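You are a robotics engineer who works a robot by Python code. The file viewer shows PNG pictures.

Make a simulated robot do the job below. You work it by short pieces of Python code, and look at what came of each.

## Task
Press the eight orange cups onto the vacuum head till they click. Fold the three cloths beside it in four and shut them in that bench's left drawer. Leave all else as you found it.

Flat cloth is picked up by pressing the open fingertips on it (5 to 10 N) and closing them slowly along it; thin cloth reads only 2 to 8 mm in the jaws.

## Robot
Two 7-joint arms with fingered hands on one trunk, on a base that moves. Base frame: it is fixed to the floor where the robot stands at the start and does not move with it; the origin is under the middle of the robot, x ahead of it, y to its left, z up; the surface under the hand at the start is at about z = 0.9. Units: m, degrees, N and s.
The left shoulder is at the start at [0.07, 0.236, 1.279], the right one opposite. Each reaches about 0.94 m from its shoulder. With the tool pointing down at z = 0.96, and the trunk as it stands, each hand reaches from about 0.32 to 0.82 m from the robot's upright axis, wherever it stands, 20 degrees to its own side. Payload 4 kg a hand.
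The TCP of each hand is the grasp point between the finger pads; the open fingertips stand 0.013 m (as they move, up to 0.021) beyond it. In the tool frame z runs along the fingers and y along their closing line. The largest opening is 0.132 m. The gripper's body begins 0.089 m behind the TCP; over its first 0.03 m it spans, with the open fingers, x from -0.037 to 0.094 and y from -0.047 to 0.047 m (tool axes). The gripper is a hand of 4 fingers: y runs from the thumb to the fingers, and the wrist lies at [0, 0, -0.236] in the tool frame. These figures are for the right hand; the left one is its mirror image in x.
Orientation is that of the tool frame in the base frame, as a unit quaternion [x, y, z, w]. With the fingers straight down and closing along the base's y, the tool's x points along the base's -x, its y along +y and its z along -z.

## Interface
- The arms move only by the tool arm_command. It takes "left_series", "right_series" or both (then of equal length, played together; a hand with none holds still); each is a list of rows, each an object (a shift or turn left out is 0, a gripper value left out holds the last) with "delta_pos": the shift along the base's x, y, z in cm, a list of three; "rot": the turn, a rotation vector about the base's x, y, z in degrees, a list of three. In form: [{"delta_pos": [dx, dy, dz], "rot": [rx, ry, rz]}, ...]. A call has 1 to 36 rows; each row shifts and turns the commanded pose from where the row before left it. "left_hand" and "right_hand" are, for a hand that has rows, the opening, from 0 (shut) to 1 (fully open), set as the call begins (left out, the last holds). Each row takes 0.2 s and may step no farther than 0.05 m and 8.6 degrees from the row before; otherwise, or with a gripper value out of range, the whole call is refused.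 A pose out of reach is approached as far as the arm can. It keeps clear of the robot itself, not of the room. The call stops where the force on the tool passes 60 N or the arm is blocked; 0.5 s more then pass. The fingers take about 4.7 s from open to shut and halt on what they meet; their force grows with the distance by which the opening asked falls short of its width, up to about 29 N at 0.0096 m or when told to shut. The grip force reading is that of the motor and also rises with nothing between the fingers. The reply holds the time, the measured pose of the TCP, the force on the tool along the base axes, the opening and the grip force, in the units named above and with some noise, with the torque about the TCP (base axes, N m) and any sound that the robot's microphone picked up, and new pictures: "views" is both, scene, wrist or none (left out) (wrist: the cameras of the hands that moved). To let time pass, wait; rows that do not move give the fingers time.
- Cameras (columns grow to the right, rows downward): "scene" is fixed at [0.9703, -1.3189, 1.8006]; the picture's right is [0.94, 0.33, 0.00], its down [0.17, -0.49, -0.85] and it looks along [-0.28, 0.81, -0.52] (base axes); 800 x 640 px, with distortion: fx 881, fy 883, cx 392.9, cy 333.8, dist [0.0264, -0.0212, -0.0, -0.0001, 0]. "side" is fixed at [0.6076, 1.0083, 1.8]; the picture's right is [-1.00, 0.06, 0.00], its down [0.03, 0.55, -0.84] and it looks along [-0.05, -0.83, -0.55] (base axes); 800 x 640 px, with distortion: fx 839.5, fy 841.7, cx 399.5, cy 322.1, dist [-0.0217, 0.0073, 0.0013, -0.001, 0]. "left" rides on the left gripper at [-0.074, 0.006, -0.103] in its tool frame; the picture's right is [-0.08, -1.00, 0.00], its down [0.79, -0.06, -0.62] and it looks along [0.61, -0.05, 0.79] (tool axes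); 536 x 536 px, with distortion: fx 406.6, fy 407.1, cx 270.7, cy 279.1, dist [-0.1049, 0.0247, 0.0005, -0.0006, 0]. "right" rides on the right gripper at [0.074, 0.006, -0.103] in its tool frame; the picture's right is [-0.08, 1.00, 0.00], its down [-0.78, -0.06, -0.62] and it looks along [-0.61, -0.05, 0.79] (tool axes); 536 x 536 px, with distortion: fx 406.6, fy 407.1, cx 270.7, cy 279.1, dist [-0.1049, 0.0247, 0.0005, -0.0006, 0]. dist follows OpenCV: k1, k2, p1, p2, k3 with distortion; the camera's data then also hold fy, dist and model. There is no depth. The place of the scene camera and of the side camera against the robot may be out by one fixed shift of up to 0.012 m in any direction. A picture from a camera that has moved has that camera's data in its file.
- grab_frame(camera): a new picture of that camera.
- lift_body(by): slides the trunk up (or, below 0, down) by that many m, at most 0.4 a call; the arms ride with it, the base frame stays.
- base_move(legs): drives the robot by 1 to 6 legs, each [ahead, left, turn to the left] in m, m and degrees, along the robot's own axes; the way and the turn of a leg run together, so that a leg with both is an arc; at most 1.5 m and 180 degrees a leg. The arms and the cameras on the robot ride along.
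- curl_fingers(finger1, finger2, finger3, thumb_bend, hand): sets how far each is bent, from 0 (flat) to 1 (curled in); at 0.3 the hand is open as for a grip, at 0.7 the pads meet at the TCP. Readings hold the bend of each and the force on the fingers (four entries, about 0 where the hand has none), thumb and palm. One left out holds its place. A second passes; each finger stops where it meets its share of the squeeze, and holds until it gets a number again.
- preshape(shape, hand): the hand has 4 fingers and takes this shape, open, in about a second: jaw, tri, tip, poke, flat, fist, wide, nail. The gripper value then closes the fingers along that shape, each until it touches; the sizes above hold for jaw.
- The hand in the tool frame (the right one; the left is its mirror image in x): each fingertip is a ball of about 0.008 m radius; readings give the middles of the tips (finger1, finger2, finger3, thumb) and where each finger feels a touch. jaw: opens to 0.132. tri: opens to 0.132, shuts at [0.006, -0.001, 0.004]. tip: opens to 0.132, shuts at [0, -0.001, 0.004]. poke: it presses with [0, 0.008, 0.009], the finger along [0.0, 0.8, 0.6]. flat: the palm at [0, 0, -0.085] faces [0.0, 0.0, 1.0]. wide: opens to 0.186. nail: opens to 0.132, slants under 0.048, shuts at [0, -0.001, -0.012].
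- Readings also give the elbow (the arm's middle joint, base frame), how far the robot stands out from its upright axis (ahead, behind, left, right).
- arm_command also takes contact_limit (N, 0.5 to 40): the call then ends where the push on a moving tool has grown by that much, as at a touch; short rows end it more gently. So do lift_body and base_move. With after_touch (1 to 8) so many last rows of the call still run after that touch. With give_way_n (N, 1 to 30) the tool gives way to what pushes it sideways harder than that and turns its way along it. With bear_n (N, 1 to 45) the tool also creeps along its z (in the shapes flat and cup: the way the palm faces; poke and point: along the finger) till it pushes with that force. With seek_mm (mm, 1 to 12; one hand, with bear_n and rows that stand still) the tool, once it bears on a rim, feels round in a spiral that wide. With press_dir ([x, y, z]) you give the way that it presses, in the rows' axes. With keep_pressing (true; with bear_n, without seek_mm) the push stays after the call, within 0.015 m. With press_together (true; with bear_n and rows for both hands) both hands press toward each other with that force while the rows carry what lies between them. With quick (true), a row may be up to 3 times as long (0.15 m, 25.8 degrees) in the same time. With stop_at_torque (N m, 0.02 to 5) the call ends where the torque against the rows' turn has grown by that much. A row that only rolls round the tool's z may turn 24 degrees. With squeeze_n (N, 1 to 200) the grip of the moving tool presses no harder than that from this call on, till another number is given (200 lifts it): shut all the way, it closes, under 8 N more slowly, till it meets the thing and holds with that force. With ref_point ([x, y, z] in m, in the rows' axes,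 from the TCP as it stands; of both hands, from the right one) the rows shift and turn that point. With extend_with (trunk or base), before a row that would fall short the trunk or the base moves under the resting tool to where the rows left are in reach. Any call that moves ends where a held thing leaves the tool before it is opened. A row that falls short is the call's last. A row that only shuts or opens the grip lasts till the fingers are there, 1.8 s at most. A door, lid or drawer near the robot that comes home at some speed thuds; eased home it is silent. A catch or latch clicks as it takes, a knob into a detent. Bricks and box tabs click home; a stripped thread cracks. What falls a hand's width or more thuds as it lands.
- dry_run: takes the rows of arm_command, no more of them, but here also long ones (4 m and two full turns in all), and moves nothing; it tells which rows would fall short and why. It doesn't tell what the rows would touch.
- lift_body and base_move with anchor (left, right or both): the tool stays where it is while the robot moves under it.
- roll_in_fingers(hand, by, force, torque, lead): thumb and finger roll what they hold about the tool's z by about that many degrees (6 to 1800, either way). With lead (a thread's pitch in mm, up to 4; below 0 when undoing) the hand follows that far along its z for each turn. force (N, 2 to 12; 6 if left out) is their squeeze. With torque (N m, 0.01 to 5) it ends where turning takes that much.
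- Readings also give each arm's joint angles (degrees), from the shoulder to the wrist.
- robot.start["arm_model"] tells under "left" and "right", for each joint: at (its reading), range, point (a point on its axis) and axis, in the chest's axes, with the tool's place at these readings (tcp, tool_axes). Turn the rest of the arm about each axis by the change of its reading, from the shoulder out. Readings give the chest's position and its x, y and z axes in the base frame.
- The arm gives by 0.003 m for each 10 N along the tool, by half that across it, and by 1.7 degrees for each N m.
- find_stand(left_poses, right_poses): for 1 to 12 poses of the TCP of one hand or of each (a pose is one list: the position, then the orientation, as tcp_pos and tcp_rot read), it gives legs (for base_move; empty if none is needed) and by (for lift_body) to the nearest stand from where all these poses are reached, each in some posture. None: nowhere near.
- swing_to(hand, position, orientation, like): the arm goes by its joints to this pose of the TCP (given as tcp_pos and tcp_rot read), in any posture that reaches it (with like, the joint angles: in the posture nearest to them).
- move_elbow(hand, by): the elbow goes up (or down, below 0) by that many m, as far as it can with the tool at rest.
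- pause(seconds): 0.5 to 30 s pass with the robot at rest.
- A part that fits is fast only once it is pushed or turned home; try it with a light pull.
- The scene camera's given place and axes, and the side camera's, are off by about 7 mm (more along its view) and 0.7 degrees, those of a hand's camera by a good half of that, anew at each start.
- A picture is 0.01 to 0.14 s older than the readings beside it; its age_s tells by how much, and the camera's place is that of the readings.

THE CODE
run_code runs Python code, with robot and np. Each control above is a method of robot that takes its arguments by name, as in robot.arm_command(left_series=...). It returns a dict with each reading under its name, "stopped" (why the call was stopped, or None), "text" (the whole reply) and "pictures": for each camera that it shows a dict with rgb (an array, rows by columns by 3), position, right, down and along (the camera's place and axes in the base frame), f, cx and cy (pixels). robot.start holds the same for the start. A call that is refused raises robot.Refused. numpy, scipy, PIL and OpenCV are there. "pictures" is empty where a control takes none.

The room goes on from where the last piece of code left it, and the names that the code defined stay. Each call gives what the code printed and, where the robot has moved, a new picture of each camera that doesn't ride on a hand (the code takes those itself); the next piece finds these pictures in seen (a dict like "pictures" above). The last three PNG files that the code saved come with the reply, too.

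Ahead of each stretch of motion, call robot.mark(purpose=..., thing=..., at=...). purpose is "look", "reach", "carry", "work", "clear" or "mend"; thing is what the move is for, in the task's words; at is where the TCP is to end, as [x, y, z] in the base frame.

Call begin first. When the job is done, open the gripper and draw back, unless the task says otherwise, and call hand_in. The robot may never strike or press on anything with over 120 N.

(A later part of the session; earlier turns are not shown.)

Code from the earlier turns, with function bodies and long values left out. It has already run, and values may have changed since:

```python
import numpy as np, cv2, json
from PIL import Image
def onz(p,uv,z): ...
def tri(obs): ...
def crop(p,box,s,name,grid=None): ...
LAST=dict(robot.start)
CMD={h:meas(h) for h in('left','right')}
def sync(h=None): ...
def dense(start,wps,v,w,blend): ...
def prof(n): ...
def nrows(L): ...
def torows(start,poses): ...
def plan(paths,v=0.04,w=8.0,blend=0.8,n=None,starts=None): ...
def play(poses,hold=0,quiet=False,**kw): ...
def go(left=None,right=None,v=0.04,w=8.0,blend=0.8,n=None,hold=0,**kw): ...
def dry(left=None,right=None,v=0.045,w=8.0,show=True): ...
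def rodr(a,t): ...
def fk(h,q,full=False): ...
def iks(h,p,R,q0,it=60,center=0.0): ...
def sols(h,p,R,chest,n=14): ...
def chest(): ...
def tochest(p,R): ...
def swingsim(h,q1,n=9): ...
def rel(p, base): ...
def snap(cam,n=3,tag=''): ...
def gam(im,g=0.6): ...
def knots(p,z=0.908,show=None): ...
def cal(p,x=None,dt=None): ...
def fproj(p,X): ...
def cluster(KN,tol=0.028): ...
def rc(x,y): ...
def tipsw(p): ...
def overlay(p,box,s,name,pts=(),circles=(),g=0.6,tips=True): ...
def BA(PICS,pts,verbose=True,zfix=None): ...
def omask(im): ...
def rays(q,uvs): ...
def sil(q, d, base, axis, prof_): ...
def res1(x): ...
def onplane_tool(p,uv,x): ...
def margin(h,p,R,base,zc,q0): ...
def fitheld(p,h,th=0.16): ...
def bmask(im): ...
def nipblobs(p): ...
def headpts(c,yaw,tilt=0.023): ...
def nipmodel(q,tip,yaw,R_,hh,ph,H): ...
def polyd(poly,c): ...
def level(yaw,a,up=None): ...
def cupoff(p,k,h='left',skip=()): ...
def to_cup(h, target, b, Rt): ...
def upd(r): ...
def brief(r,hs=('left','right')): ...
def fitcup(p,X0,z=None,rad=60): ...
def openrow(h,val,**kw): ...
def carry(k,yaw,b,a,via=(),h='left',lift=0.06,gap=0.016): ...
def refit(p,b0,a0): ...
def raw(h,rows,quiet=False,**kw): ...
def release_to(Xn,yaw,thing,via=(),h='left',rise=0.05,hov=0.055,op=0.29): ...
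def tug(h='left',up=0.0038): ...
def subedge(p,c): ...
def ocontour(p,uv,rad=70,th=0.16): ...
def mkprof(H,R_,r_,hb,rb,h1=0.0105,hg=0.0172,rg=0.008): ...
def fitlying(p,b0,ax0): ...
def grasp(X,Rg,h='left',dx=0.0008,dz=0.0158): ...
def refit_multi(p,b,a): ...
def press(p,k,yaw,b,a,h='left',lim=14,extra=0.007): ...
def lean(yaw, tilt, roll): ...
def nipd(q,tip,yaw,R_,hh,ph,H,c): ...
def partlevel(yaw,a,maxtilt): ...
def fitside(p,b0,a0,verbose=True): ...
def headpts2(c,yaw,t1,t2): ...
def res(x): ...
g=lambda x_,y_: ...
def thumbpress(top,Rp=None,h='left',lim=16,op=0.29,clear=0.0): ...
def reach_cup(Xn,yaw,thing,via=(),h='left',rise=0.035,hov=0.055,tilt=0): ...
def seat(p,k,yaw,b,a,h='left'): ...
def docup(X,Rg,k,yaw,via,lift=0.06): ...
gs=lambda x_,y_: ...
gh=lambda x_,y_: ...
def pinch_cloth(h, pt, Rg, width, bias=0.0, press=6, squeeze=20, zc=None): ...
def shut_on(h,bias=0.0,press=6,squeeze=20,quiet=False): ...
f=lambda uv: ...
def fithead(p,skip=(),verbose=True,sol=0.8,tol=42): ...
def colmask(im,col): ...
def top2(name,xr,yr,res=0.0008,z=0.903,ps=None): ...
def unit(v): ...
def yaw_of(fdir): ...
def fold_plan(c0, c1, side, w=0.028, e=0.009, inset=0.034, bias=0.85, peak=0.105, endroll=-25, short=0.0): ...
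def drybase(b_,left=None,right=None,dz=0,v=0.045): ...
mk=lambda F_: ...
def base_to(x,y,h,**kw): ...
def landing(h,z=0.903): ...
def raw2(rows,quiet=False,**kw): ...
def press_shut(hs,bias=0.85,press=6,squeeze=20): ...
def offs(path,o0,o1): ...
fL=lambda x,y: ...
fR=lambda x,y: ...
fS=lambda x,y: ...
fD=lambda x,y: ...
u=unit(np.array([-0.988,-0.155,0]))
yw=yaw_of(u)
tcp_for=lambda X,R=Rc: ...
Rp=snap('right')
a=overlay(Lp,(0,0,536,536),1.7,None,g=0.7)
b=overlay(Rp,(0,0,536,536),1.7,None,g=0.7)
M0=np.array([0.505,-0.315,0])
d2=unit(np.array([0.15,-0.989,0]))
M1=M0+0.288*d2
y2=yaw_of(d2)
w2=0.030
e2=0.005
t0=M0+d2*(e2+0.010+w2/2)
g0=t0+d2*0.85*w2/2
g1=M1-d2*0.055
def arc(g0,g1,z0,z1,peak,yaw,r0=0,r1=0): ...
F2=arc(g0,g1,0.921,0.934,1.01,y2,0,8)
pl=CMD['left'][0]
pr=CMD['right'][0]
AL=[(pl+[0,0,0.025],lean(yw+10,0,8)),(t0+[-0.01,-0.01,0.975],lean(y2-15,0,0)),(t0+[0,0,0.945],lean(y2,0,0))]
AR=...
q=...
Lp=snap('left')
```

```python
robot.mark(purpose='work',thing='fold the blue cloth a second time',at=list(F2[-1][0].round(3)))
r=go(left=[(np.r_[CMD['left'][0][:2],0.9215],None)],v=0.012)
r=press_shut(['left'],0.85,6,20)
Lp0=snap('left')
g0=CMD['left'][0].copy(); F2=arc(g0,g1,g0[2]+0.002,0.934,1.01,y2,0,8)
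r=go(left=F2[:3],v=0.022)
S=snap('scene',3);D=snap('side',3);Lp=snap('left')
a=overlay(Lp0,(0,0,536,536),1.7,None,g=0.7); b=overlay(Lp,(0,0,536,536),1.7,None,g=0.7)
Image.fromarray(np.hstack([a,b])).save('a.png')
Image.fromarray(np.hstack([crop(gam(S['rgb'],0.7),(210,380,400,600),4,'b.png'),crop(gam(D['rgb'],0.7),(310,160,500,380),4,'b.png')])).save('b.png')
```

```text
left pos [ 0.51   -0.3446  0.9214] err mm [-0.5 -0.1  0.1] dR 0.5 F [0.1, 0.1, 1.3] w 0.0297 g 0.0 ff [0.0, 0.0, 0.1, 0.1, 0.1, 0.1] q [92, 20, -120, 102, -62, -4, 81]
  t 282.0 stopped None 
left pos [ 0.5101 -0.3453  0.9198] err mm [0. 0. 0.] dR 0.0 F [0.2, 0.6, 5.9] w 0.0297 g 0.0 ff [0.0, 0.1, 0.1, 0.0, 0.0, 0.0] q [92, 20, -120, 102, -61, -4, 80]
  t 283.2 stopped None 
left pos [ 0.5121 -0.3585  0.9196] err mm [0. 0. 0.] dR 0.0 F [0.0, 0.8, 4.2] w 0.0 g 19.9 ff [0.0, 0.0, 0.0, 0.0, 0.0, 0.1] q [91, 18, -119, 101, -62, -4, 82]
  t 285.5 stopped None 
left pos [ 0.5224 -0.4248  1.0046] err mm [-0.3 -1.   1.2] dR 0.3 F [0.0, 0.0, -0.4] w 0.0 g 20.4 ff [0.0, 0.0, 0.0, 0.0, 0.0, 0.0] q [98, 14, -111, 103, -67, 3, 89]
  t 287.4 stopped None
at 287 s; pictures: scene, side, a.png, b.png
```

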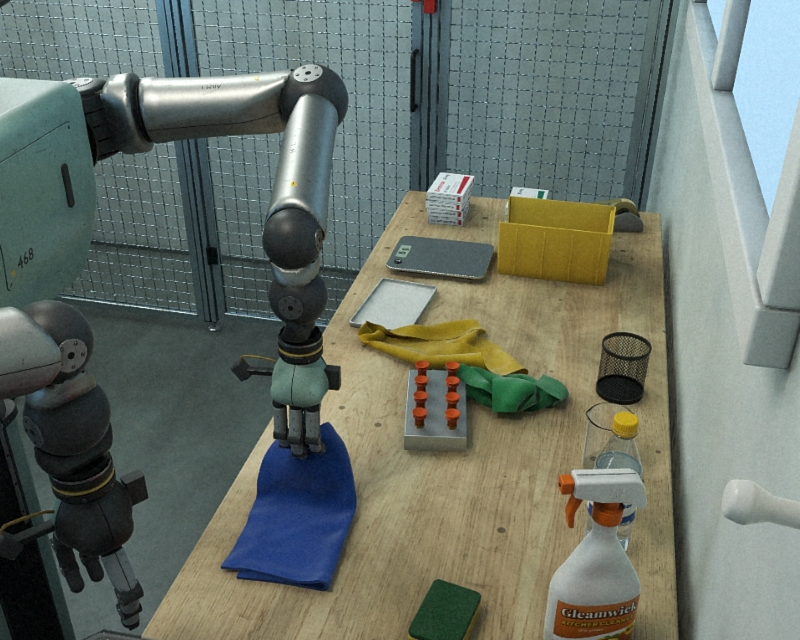

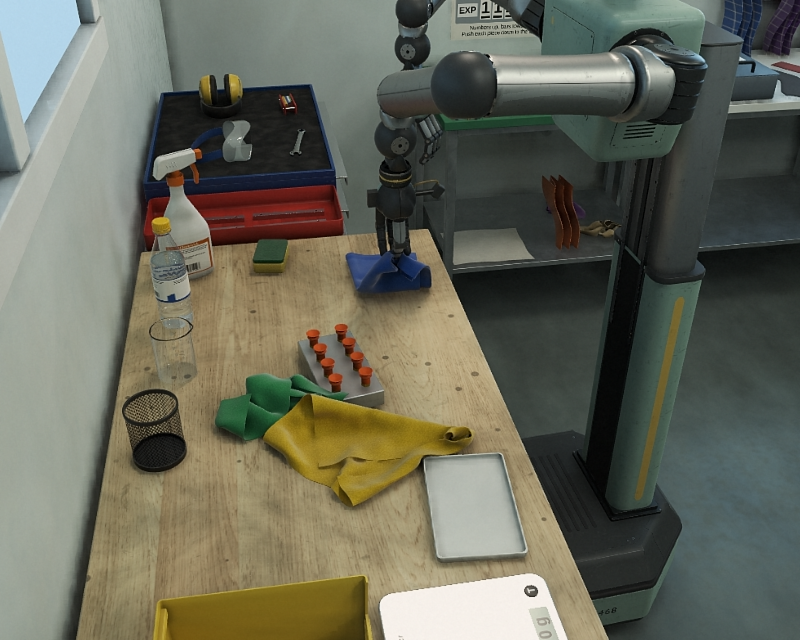

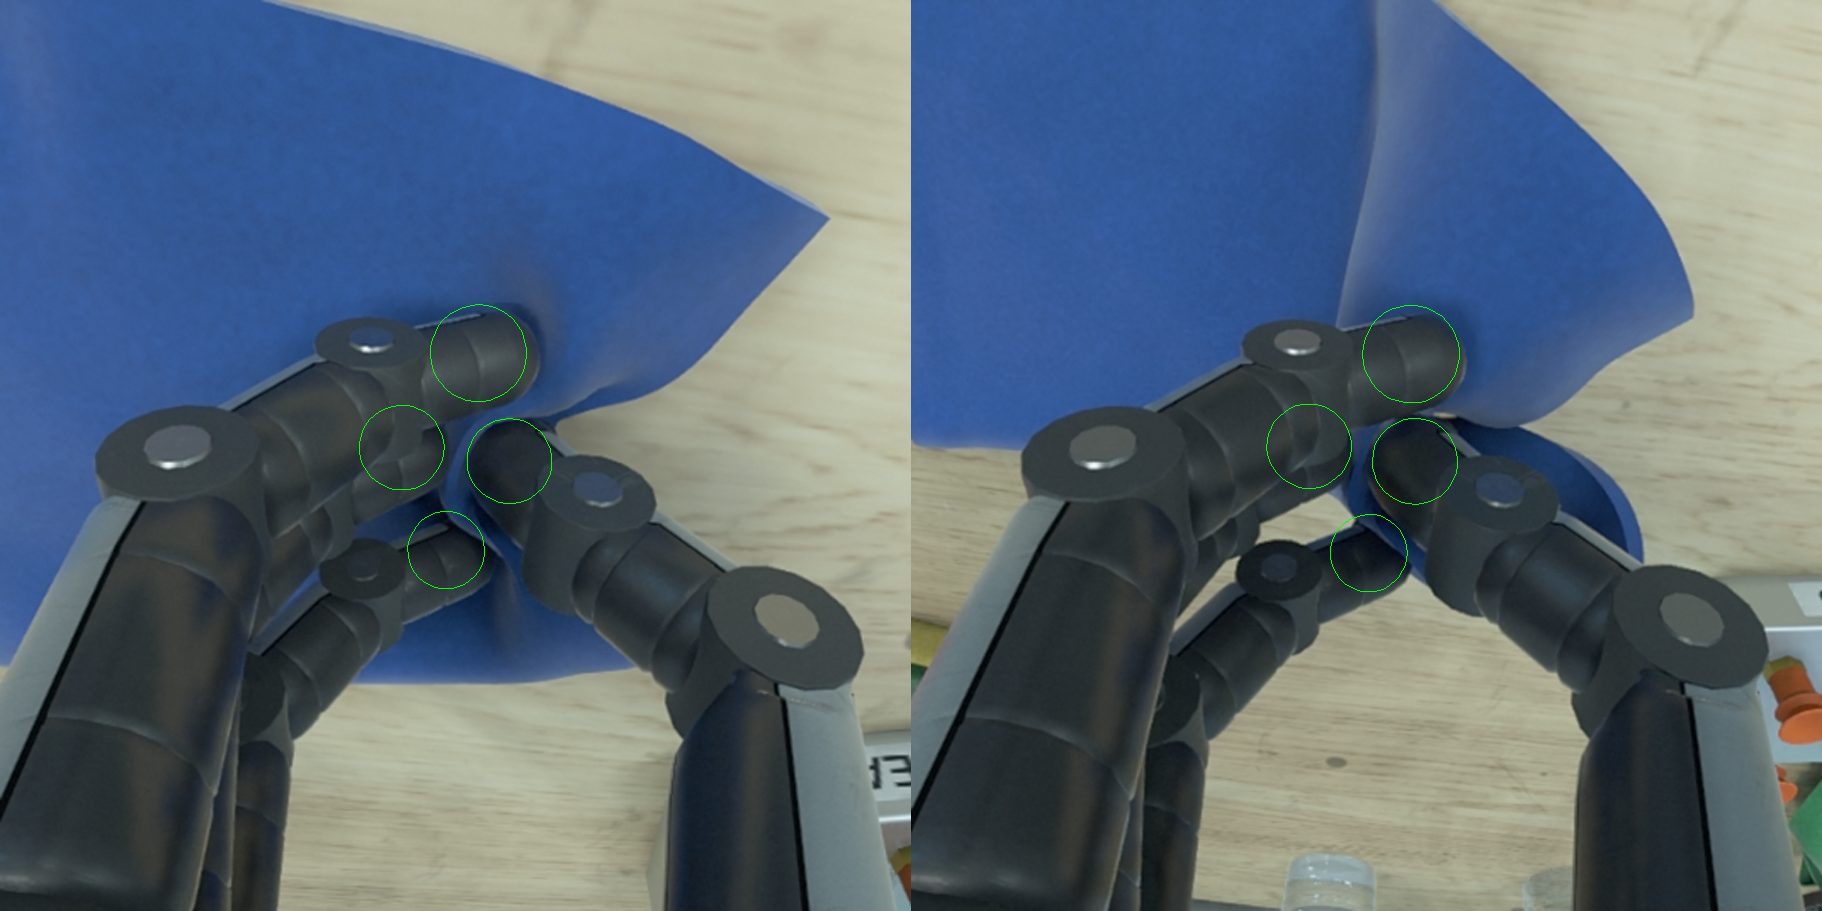

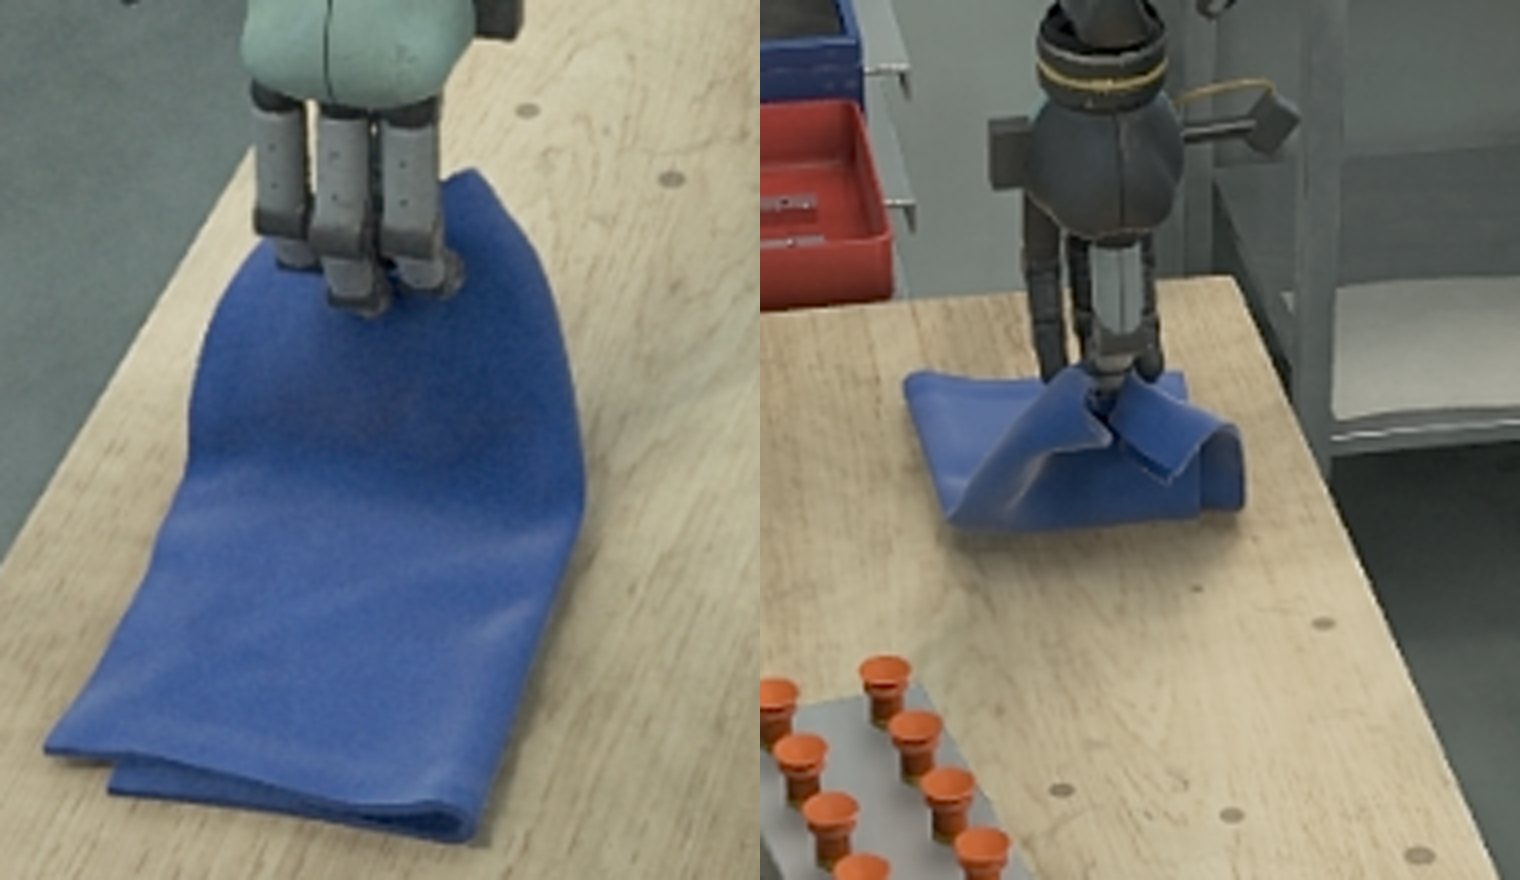

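```python
r=go(left=[F2[3],F2[4],(F2[5][0]+[0,0,0.008],F2[5][1])],v=0.025)
S=snap('scene',3);D=snap('side',3);Lp=snap('left')
overlay(Lp,(0,0,536,536),1.7,'a.png',g=0.7)
Image.fromarray(np.hstack([crop(gam(S['rgb'],0.7),(210,440,380,610),5,'b.png'),crop(gam(D['rgb'],0.7),(310,170,480,340),5,'b.png')])).save('b.png')
top2('c.png',(0.38,0.68),(-0.68,-0.33),res=0.0005,z=0.907,ps=[S,D,Lp])
```

```text
left pos [ 0.5371 -0.5238  0.971 ] err mm [-0.2 -1.   2.1] dR 0.4 F [0.4, -0.1, -0.2] w 0.0 g 19.9 ff [0.0, 0.0, 0.0, 0.0, 0.0, 0.0] q [92, 1, -110, 91, -62, 2, 90]
  t 289.2 stopped None
at 289 s; pictures: scene, side, a.png, b.png
```

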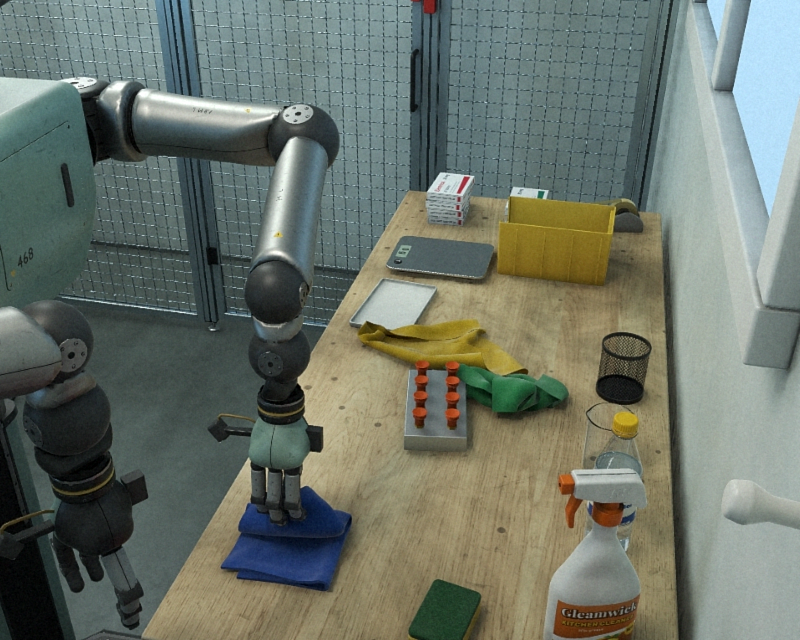

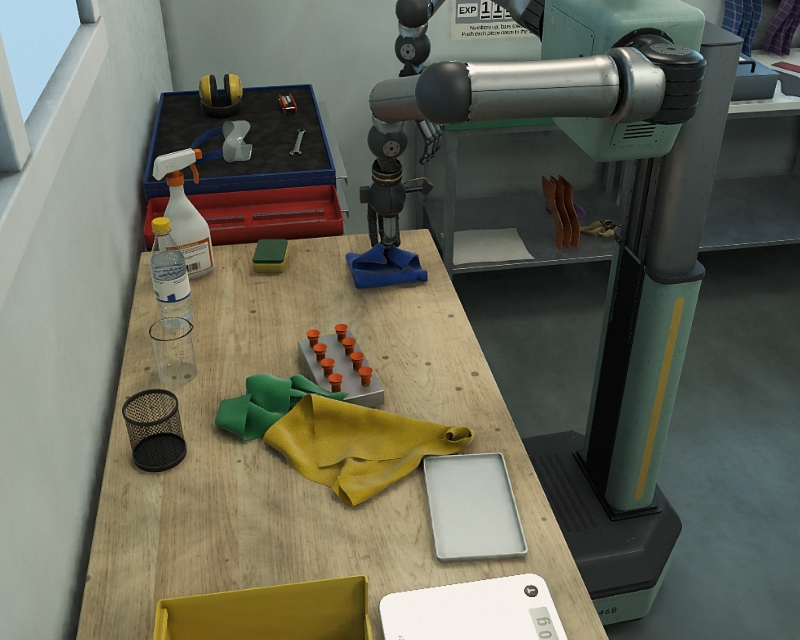

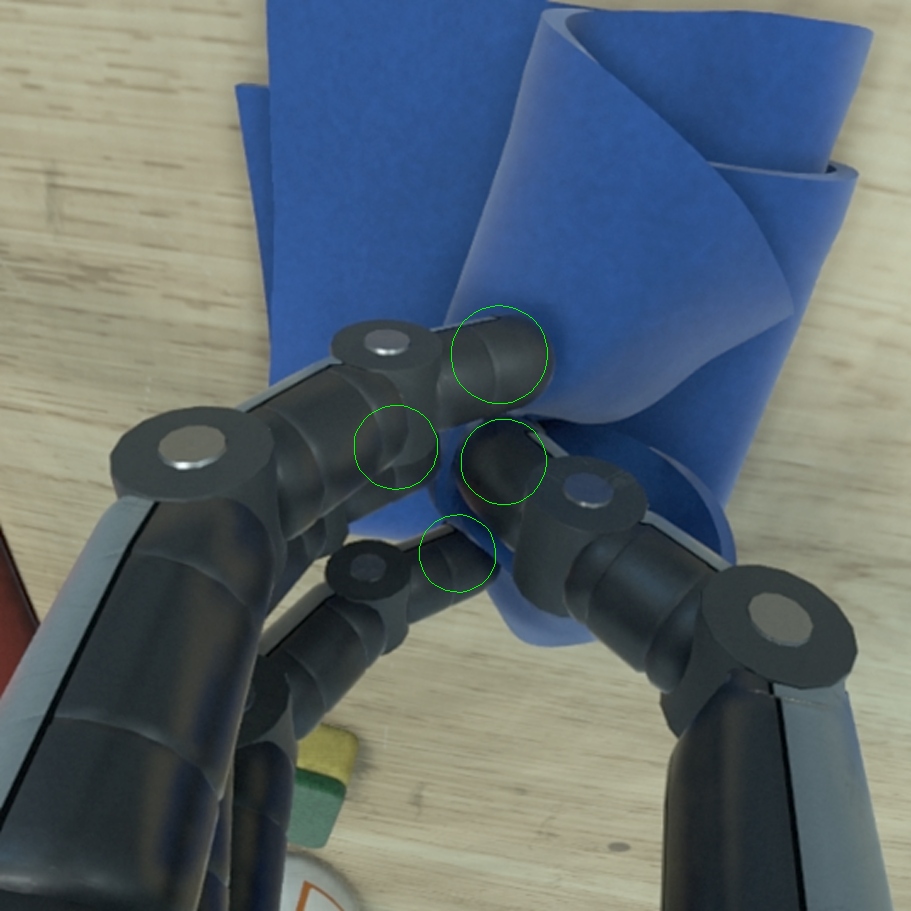

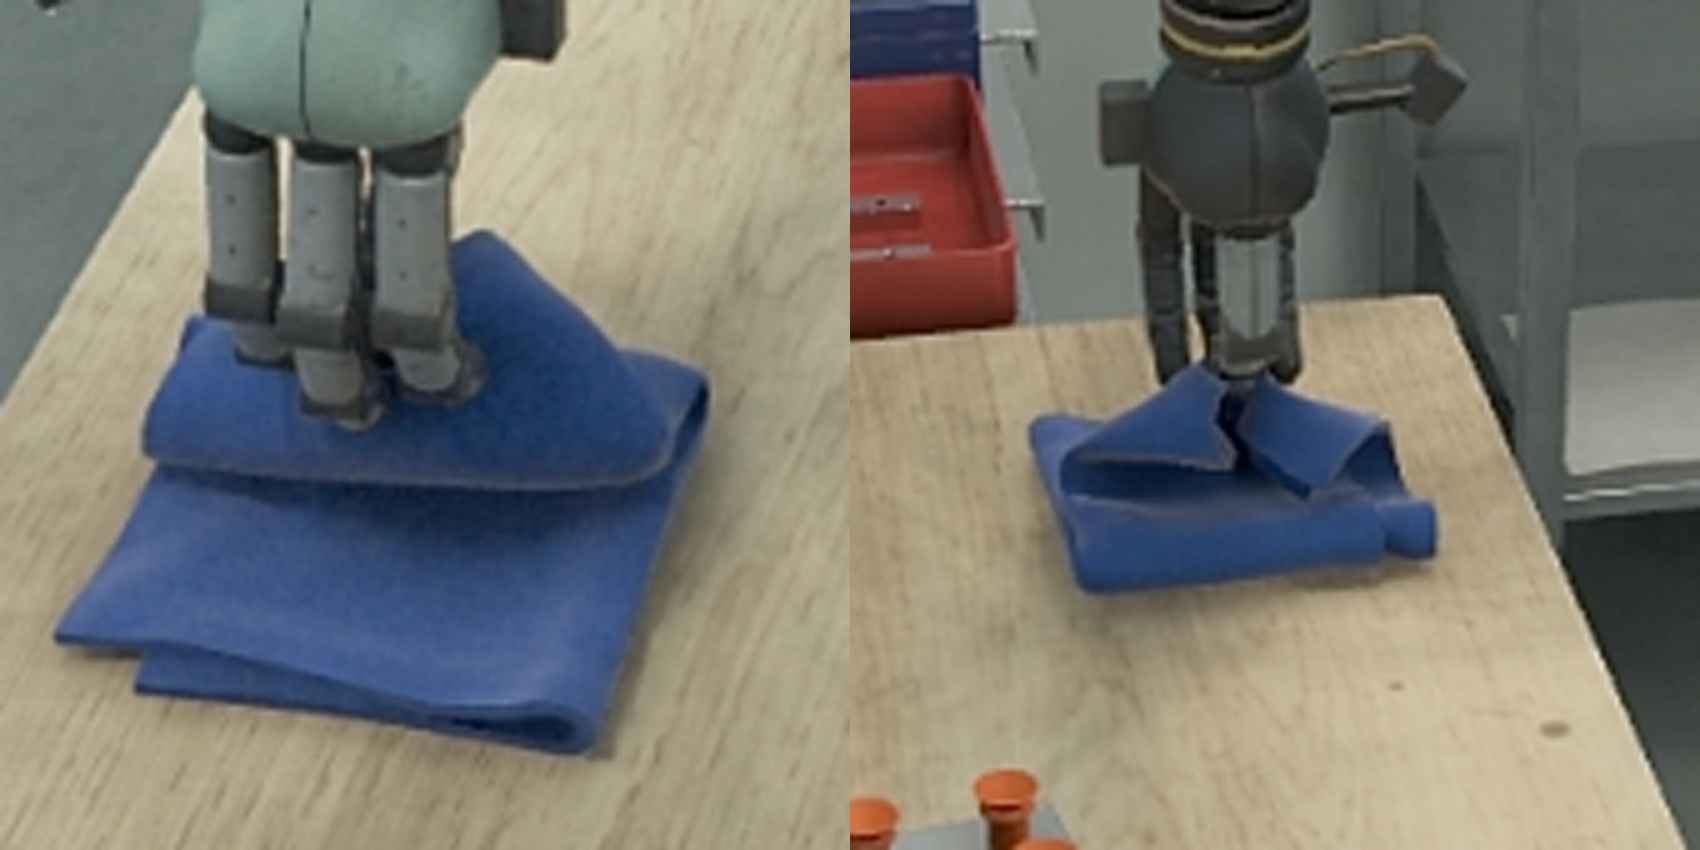

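```python
print(LAST['left_bend'])
r=upd(robot.curl_fingers(finger1=0.3,finger3=0.3,hand='left')); brief(r,['left']); print(LAST['left_bend'],LAST['left_fingertips'])
S=snap('scene',3);D=snap('side',3);Lp=snap('left')
overlay(Lp,(0,0,536,536),1.7,'a.png',g=0.7)
Image.fromarray(np.hstack([crop(gam(S['rgb'],0.7),(210,440,380,610),5,'b.png'),crop(gam(D['rgb'],0.7),(310,170,480,340),5,'b.png')])).save('b.png')
```

```text
[0.76, 0.68, 0.75, 0.69]
left pos [ 0.5369 -0.5235  0.9711] err mm [-0.  -1.3  2. ] dR 0.4 F [0.3, -0.1, -0.1] w 0.0276 g 0.0 ff [0.1, 0.0, 0.0, 0.0, 0.0, 0.0] q [92, 1, -110, 91, -62, 1, 90]
  t 290.5 stopped None 
[0.56, 0.67, 0.54, 0.7] [[-0.0228, 0.0284, 0.0106], [-0.0003, 0.012, 0.0061], [0.0232, 0.0314, 0.0118], [0.0003, -0.0068, 0.0004]]
at 290 s; pictures: scene, side, a.png, b.png
```

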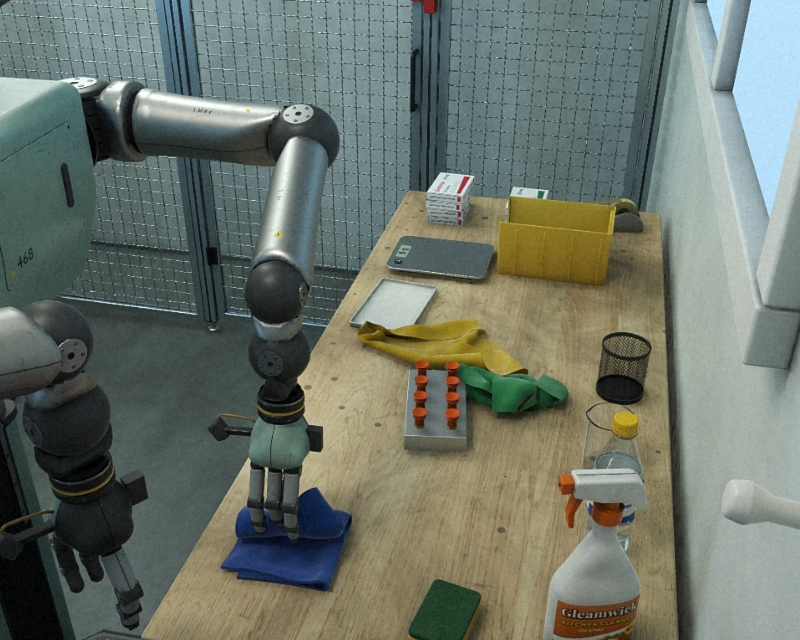

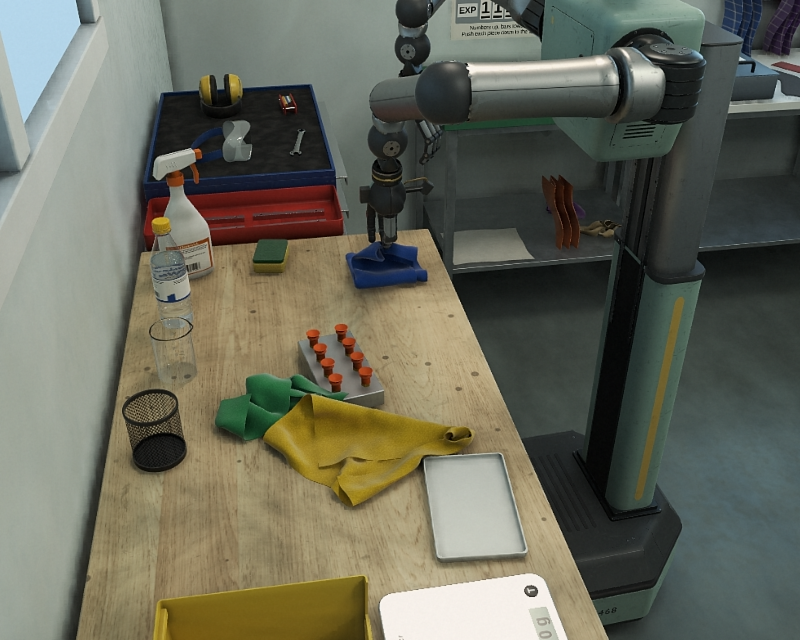

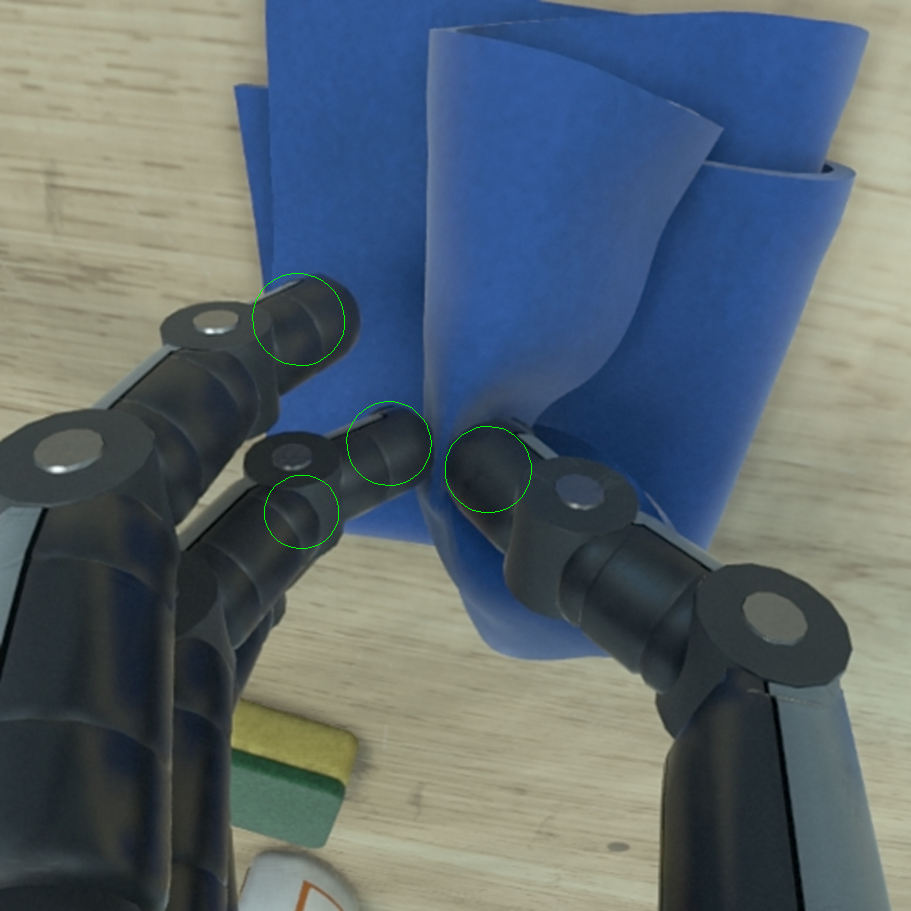

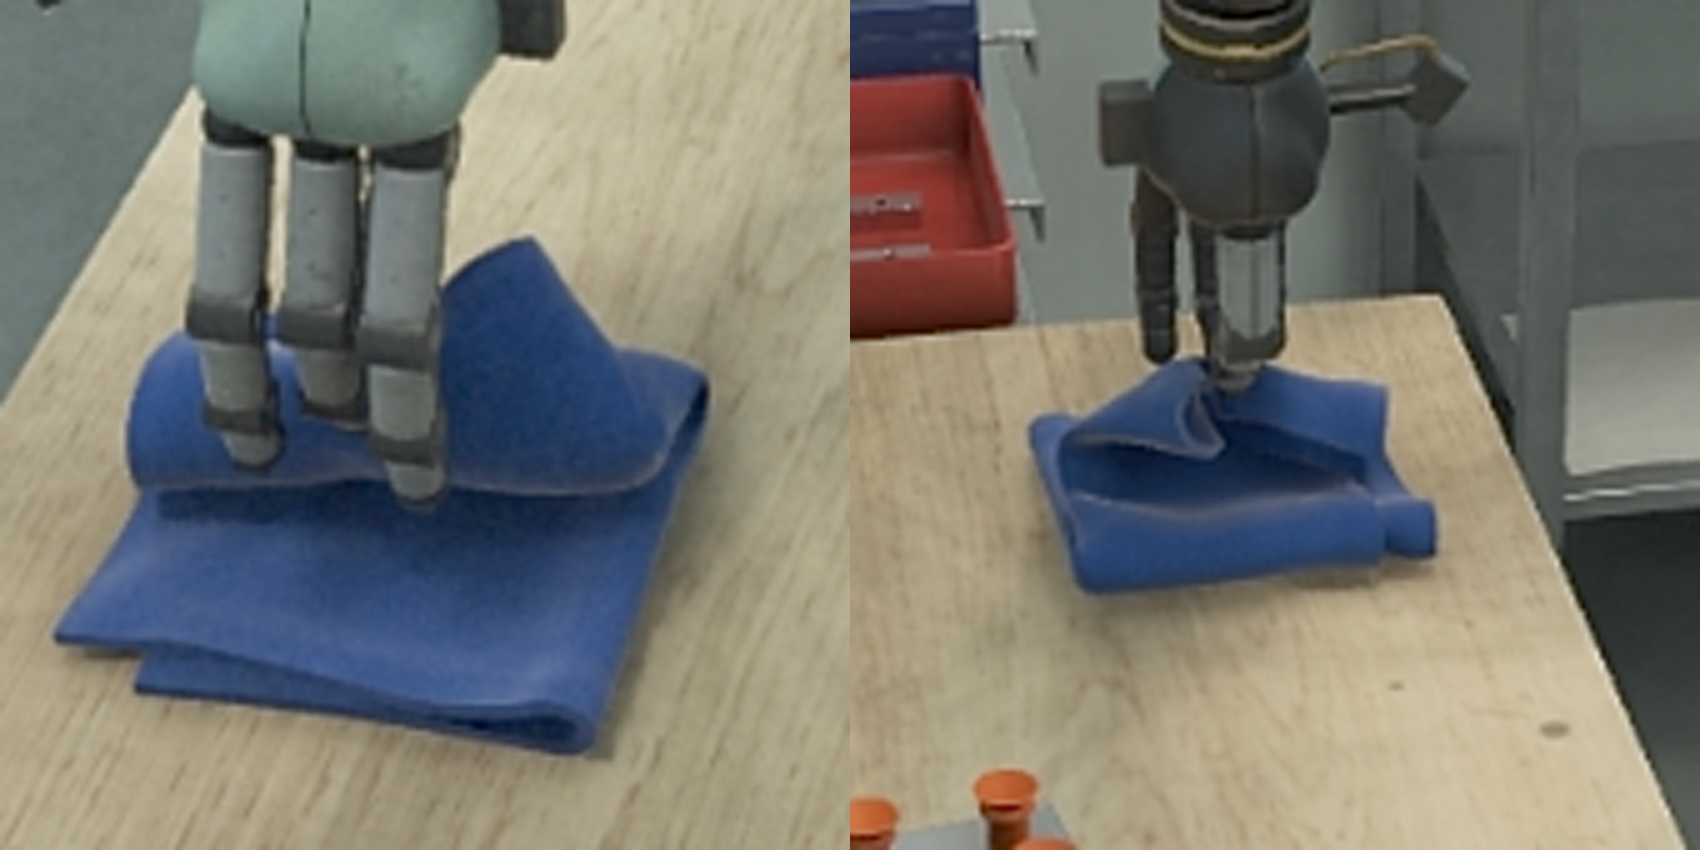

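```python
qS,qD,qL=cal(S),cal(D),cal(Lp)
fL=lambda x,y:((x+.5)/1.7-.5,(y+.5)/1.7-.5); fS=lambda x,y:(210+(x+.5)/5-.5,440+(y+.5)/5-.5); fD=lambda x,y:(310+(x-850+.5)/5-.5,170+(y+.5)/5-.5)
print('spine near outer',tri([(qL,fL(853,175)),(qD,fD(1383,535))]))
print('spine near inner',tri([(qL,fL(866,33)),(qD,fD(1436,530))]))
print('spine far',tri([(qS,fS(708,390)),(qD,fD(1078,570))]))
print('bottom corner',tri([(qL,fL(236,87)),(qS,fS(137,690))]))
print('top corner',onz(qS,fS(57,637),0.905))
print('fold corner R',tri([(qS,fS(612,730)),(qD,fD(1031,428))]))
print('wing corner',tri([(qL,fL(722,128)),(qD,fD(1365,476))]))
print('wing crest',tri([(qL,fL(430,30)),(qD,fD(1387,388))]))
print('far wing tip',tri([(qS,fS(532,238)),(qD,fD(1215,452))]))
print(CMD['left'][0])
top2('c.png',(0.38,0.68),(-0.68,-0.38),res=0.0005,z=0.912,ps=[S,D,Lp])
```

```text
spine near outer (array([ 0.47564471, -0.46142953,  0.925928  ]), [0.0016, 0.0016])
spine near inner (array([ 0.45278003, -0.47004778,  0.92202882]), [0.0015, 0.0015])
spine far (array([ 0.59994589, -0.45705953,  0.91706444]), [0.0003, 0.0003])
bottom corner (array([ 0.49469   , -0.59632335,  0.90022269]), [0.0038, 0.0038])
top corner [ 0.46450433 -0.59247567  0.905     ]
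fold corner R (array([ 0.61980917, -0.58082565,  0.91466183]), [0.0031, 0.0031])
wing corner (array([ 0.47706504, -0.49222806,  0.93589096]), [0.0019, 0.0019])
wing crest (array([ 0.46834638, -0.5434226 ,  0.94997912]), [0.0029, 0.0029])
far wing tip (array([ 0.54630824, -0.46301925,  0.96487409]), [0.0041, 0.0041])
[ 0.53687685 -0.52481028  0.97312888]
at 290 s; pictures: c.png
```

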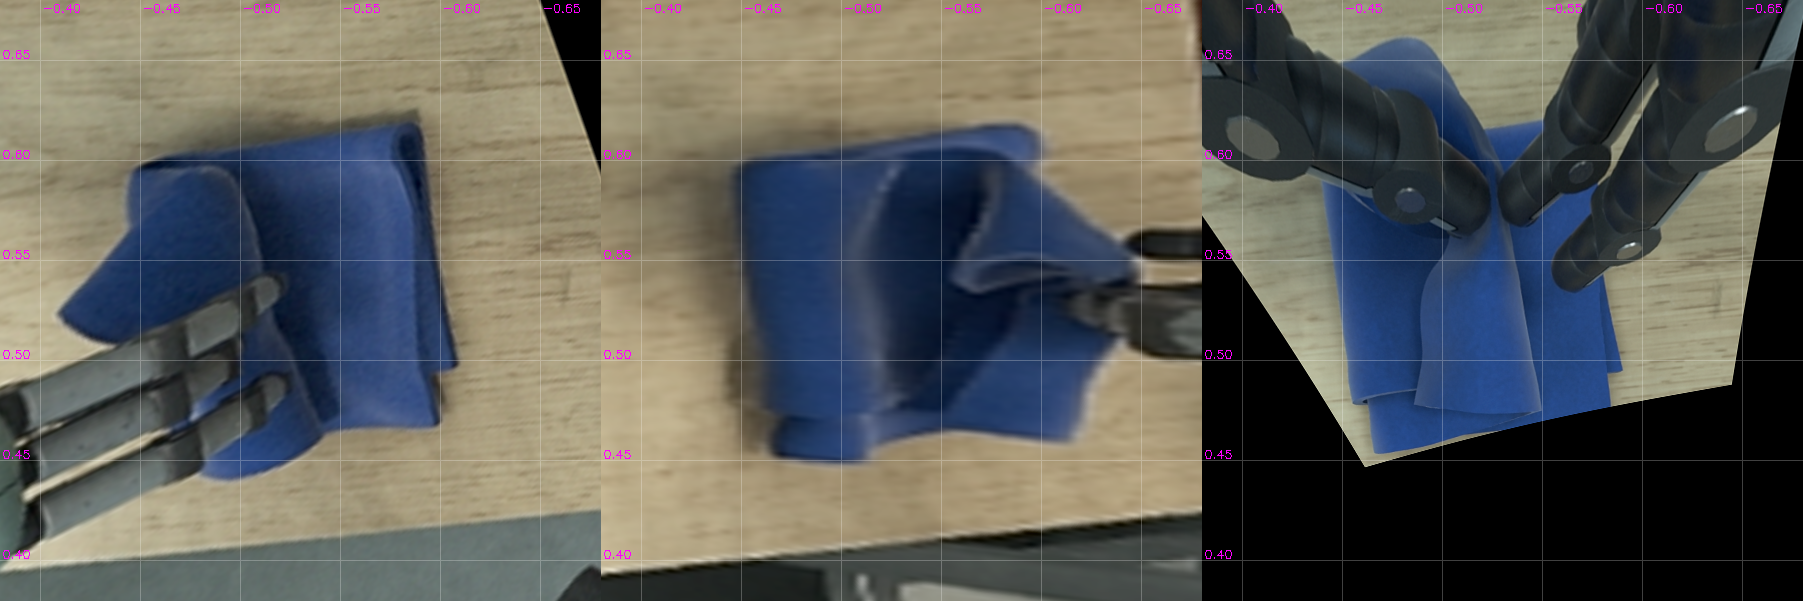

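```python
pA=np.array([0.546,-0.546,0.944]); RA=lean(y2,0,4)
pB=pA+d2*0.066+[0,0,0.001]; RB=lean(y2,0,14)
print('thumb end',pB+RB.apply([0,-0.037,0.004]))
r=dry(left=[(pA,RA),(pB,RB)],v=0.01); assert 'every row' in r['text']
r=go(left=[(pA,RA)],v=0.012)
Lp0=snap('left',1); S0=snap('scene',2); D0=snap('side',2)
r=go(left=[(pB,RB)],n=9,left_hand=0.055/0.132)
r=robot.pause(seconds=0.5)
S=snap('scene',3);D=snap('side',3);Lp=snap('left')
a=overlay(Lp0,(0,0,536,536),1.7,None,g=0.7); b=overlay(Lp,(0,0,536,536),1.7,None,g=0.7)
Image.fromarray(np.hstack([a,b])).save('a.png')
Image.fromarray(np.hstack([crop(gam(S['rgb'],0.7),(210,450,380,620),5,'b.png'),crop(gam(D['rgb'],0.7),(310,170,480,340),5,'b.png')])).save('b.png')
```

```text
thumb end [ 0.55065857 -0.57671548  0.93216771]
DRY: every row is in reach
left fingertips at the last pose, as now bent (base frame): [[0.537, -0.643, 0.94], [0.557, -0.623, 0.941], [0.583, -0.64, 0.94], [0.554, -0.603, 0.941]]
left pos [ 0.5453 -0.5444  0.9423] err mm [ 0.7 -1.6  1.7] dR 0.4 F [-0.2, -0.1, -0.1] w 0.0675 g 0.0 ff [0.0, 0.0, 0.0, 0.0, 0.1, 0.1] q [89, -6, -113, 81, -63, 3, 88]
  t 292.0 stopped None 
left pos [ 0.5558 -0.6097  0.9433] err mm [ 0.1 -1.6  1.7] dR 0.4 F [-0.2, 0.4, 0.9] w 0.054 g 0.0 ff [0.1, 0.0, 0.0, 0.1, 0.1, 0.1] q [87, -8, -111, 77, -56, 2, 86]
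  t 294.3 stopped None
at 295 s; pictures: scene, side, a.png, b.png
```

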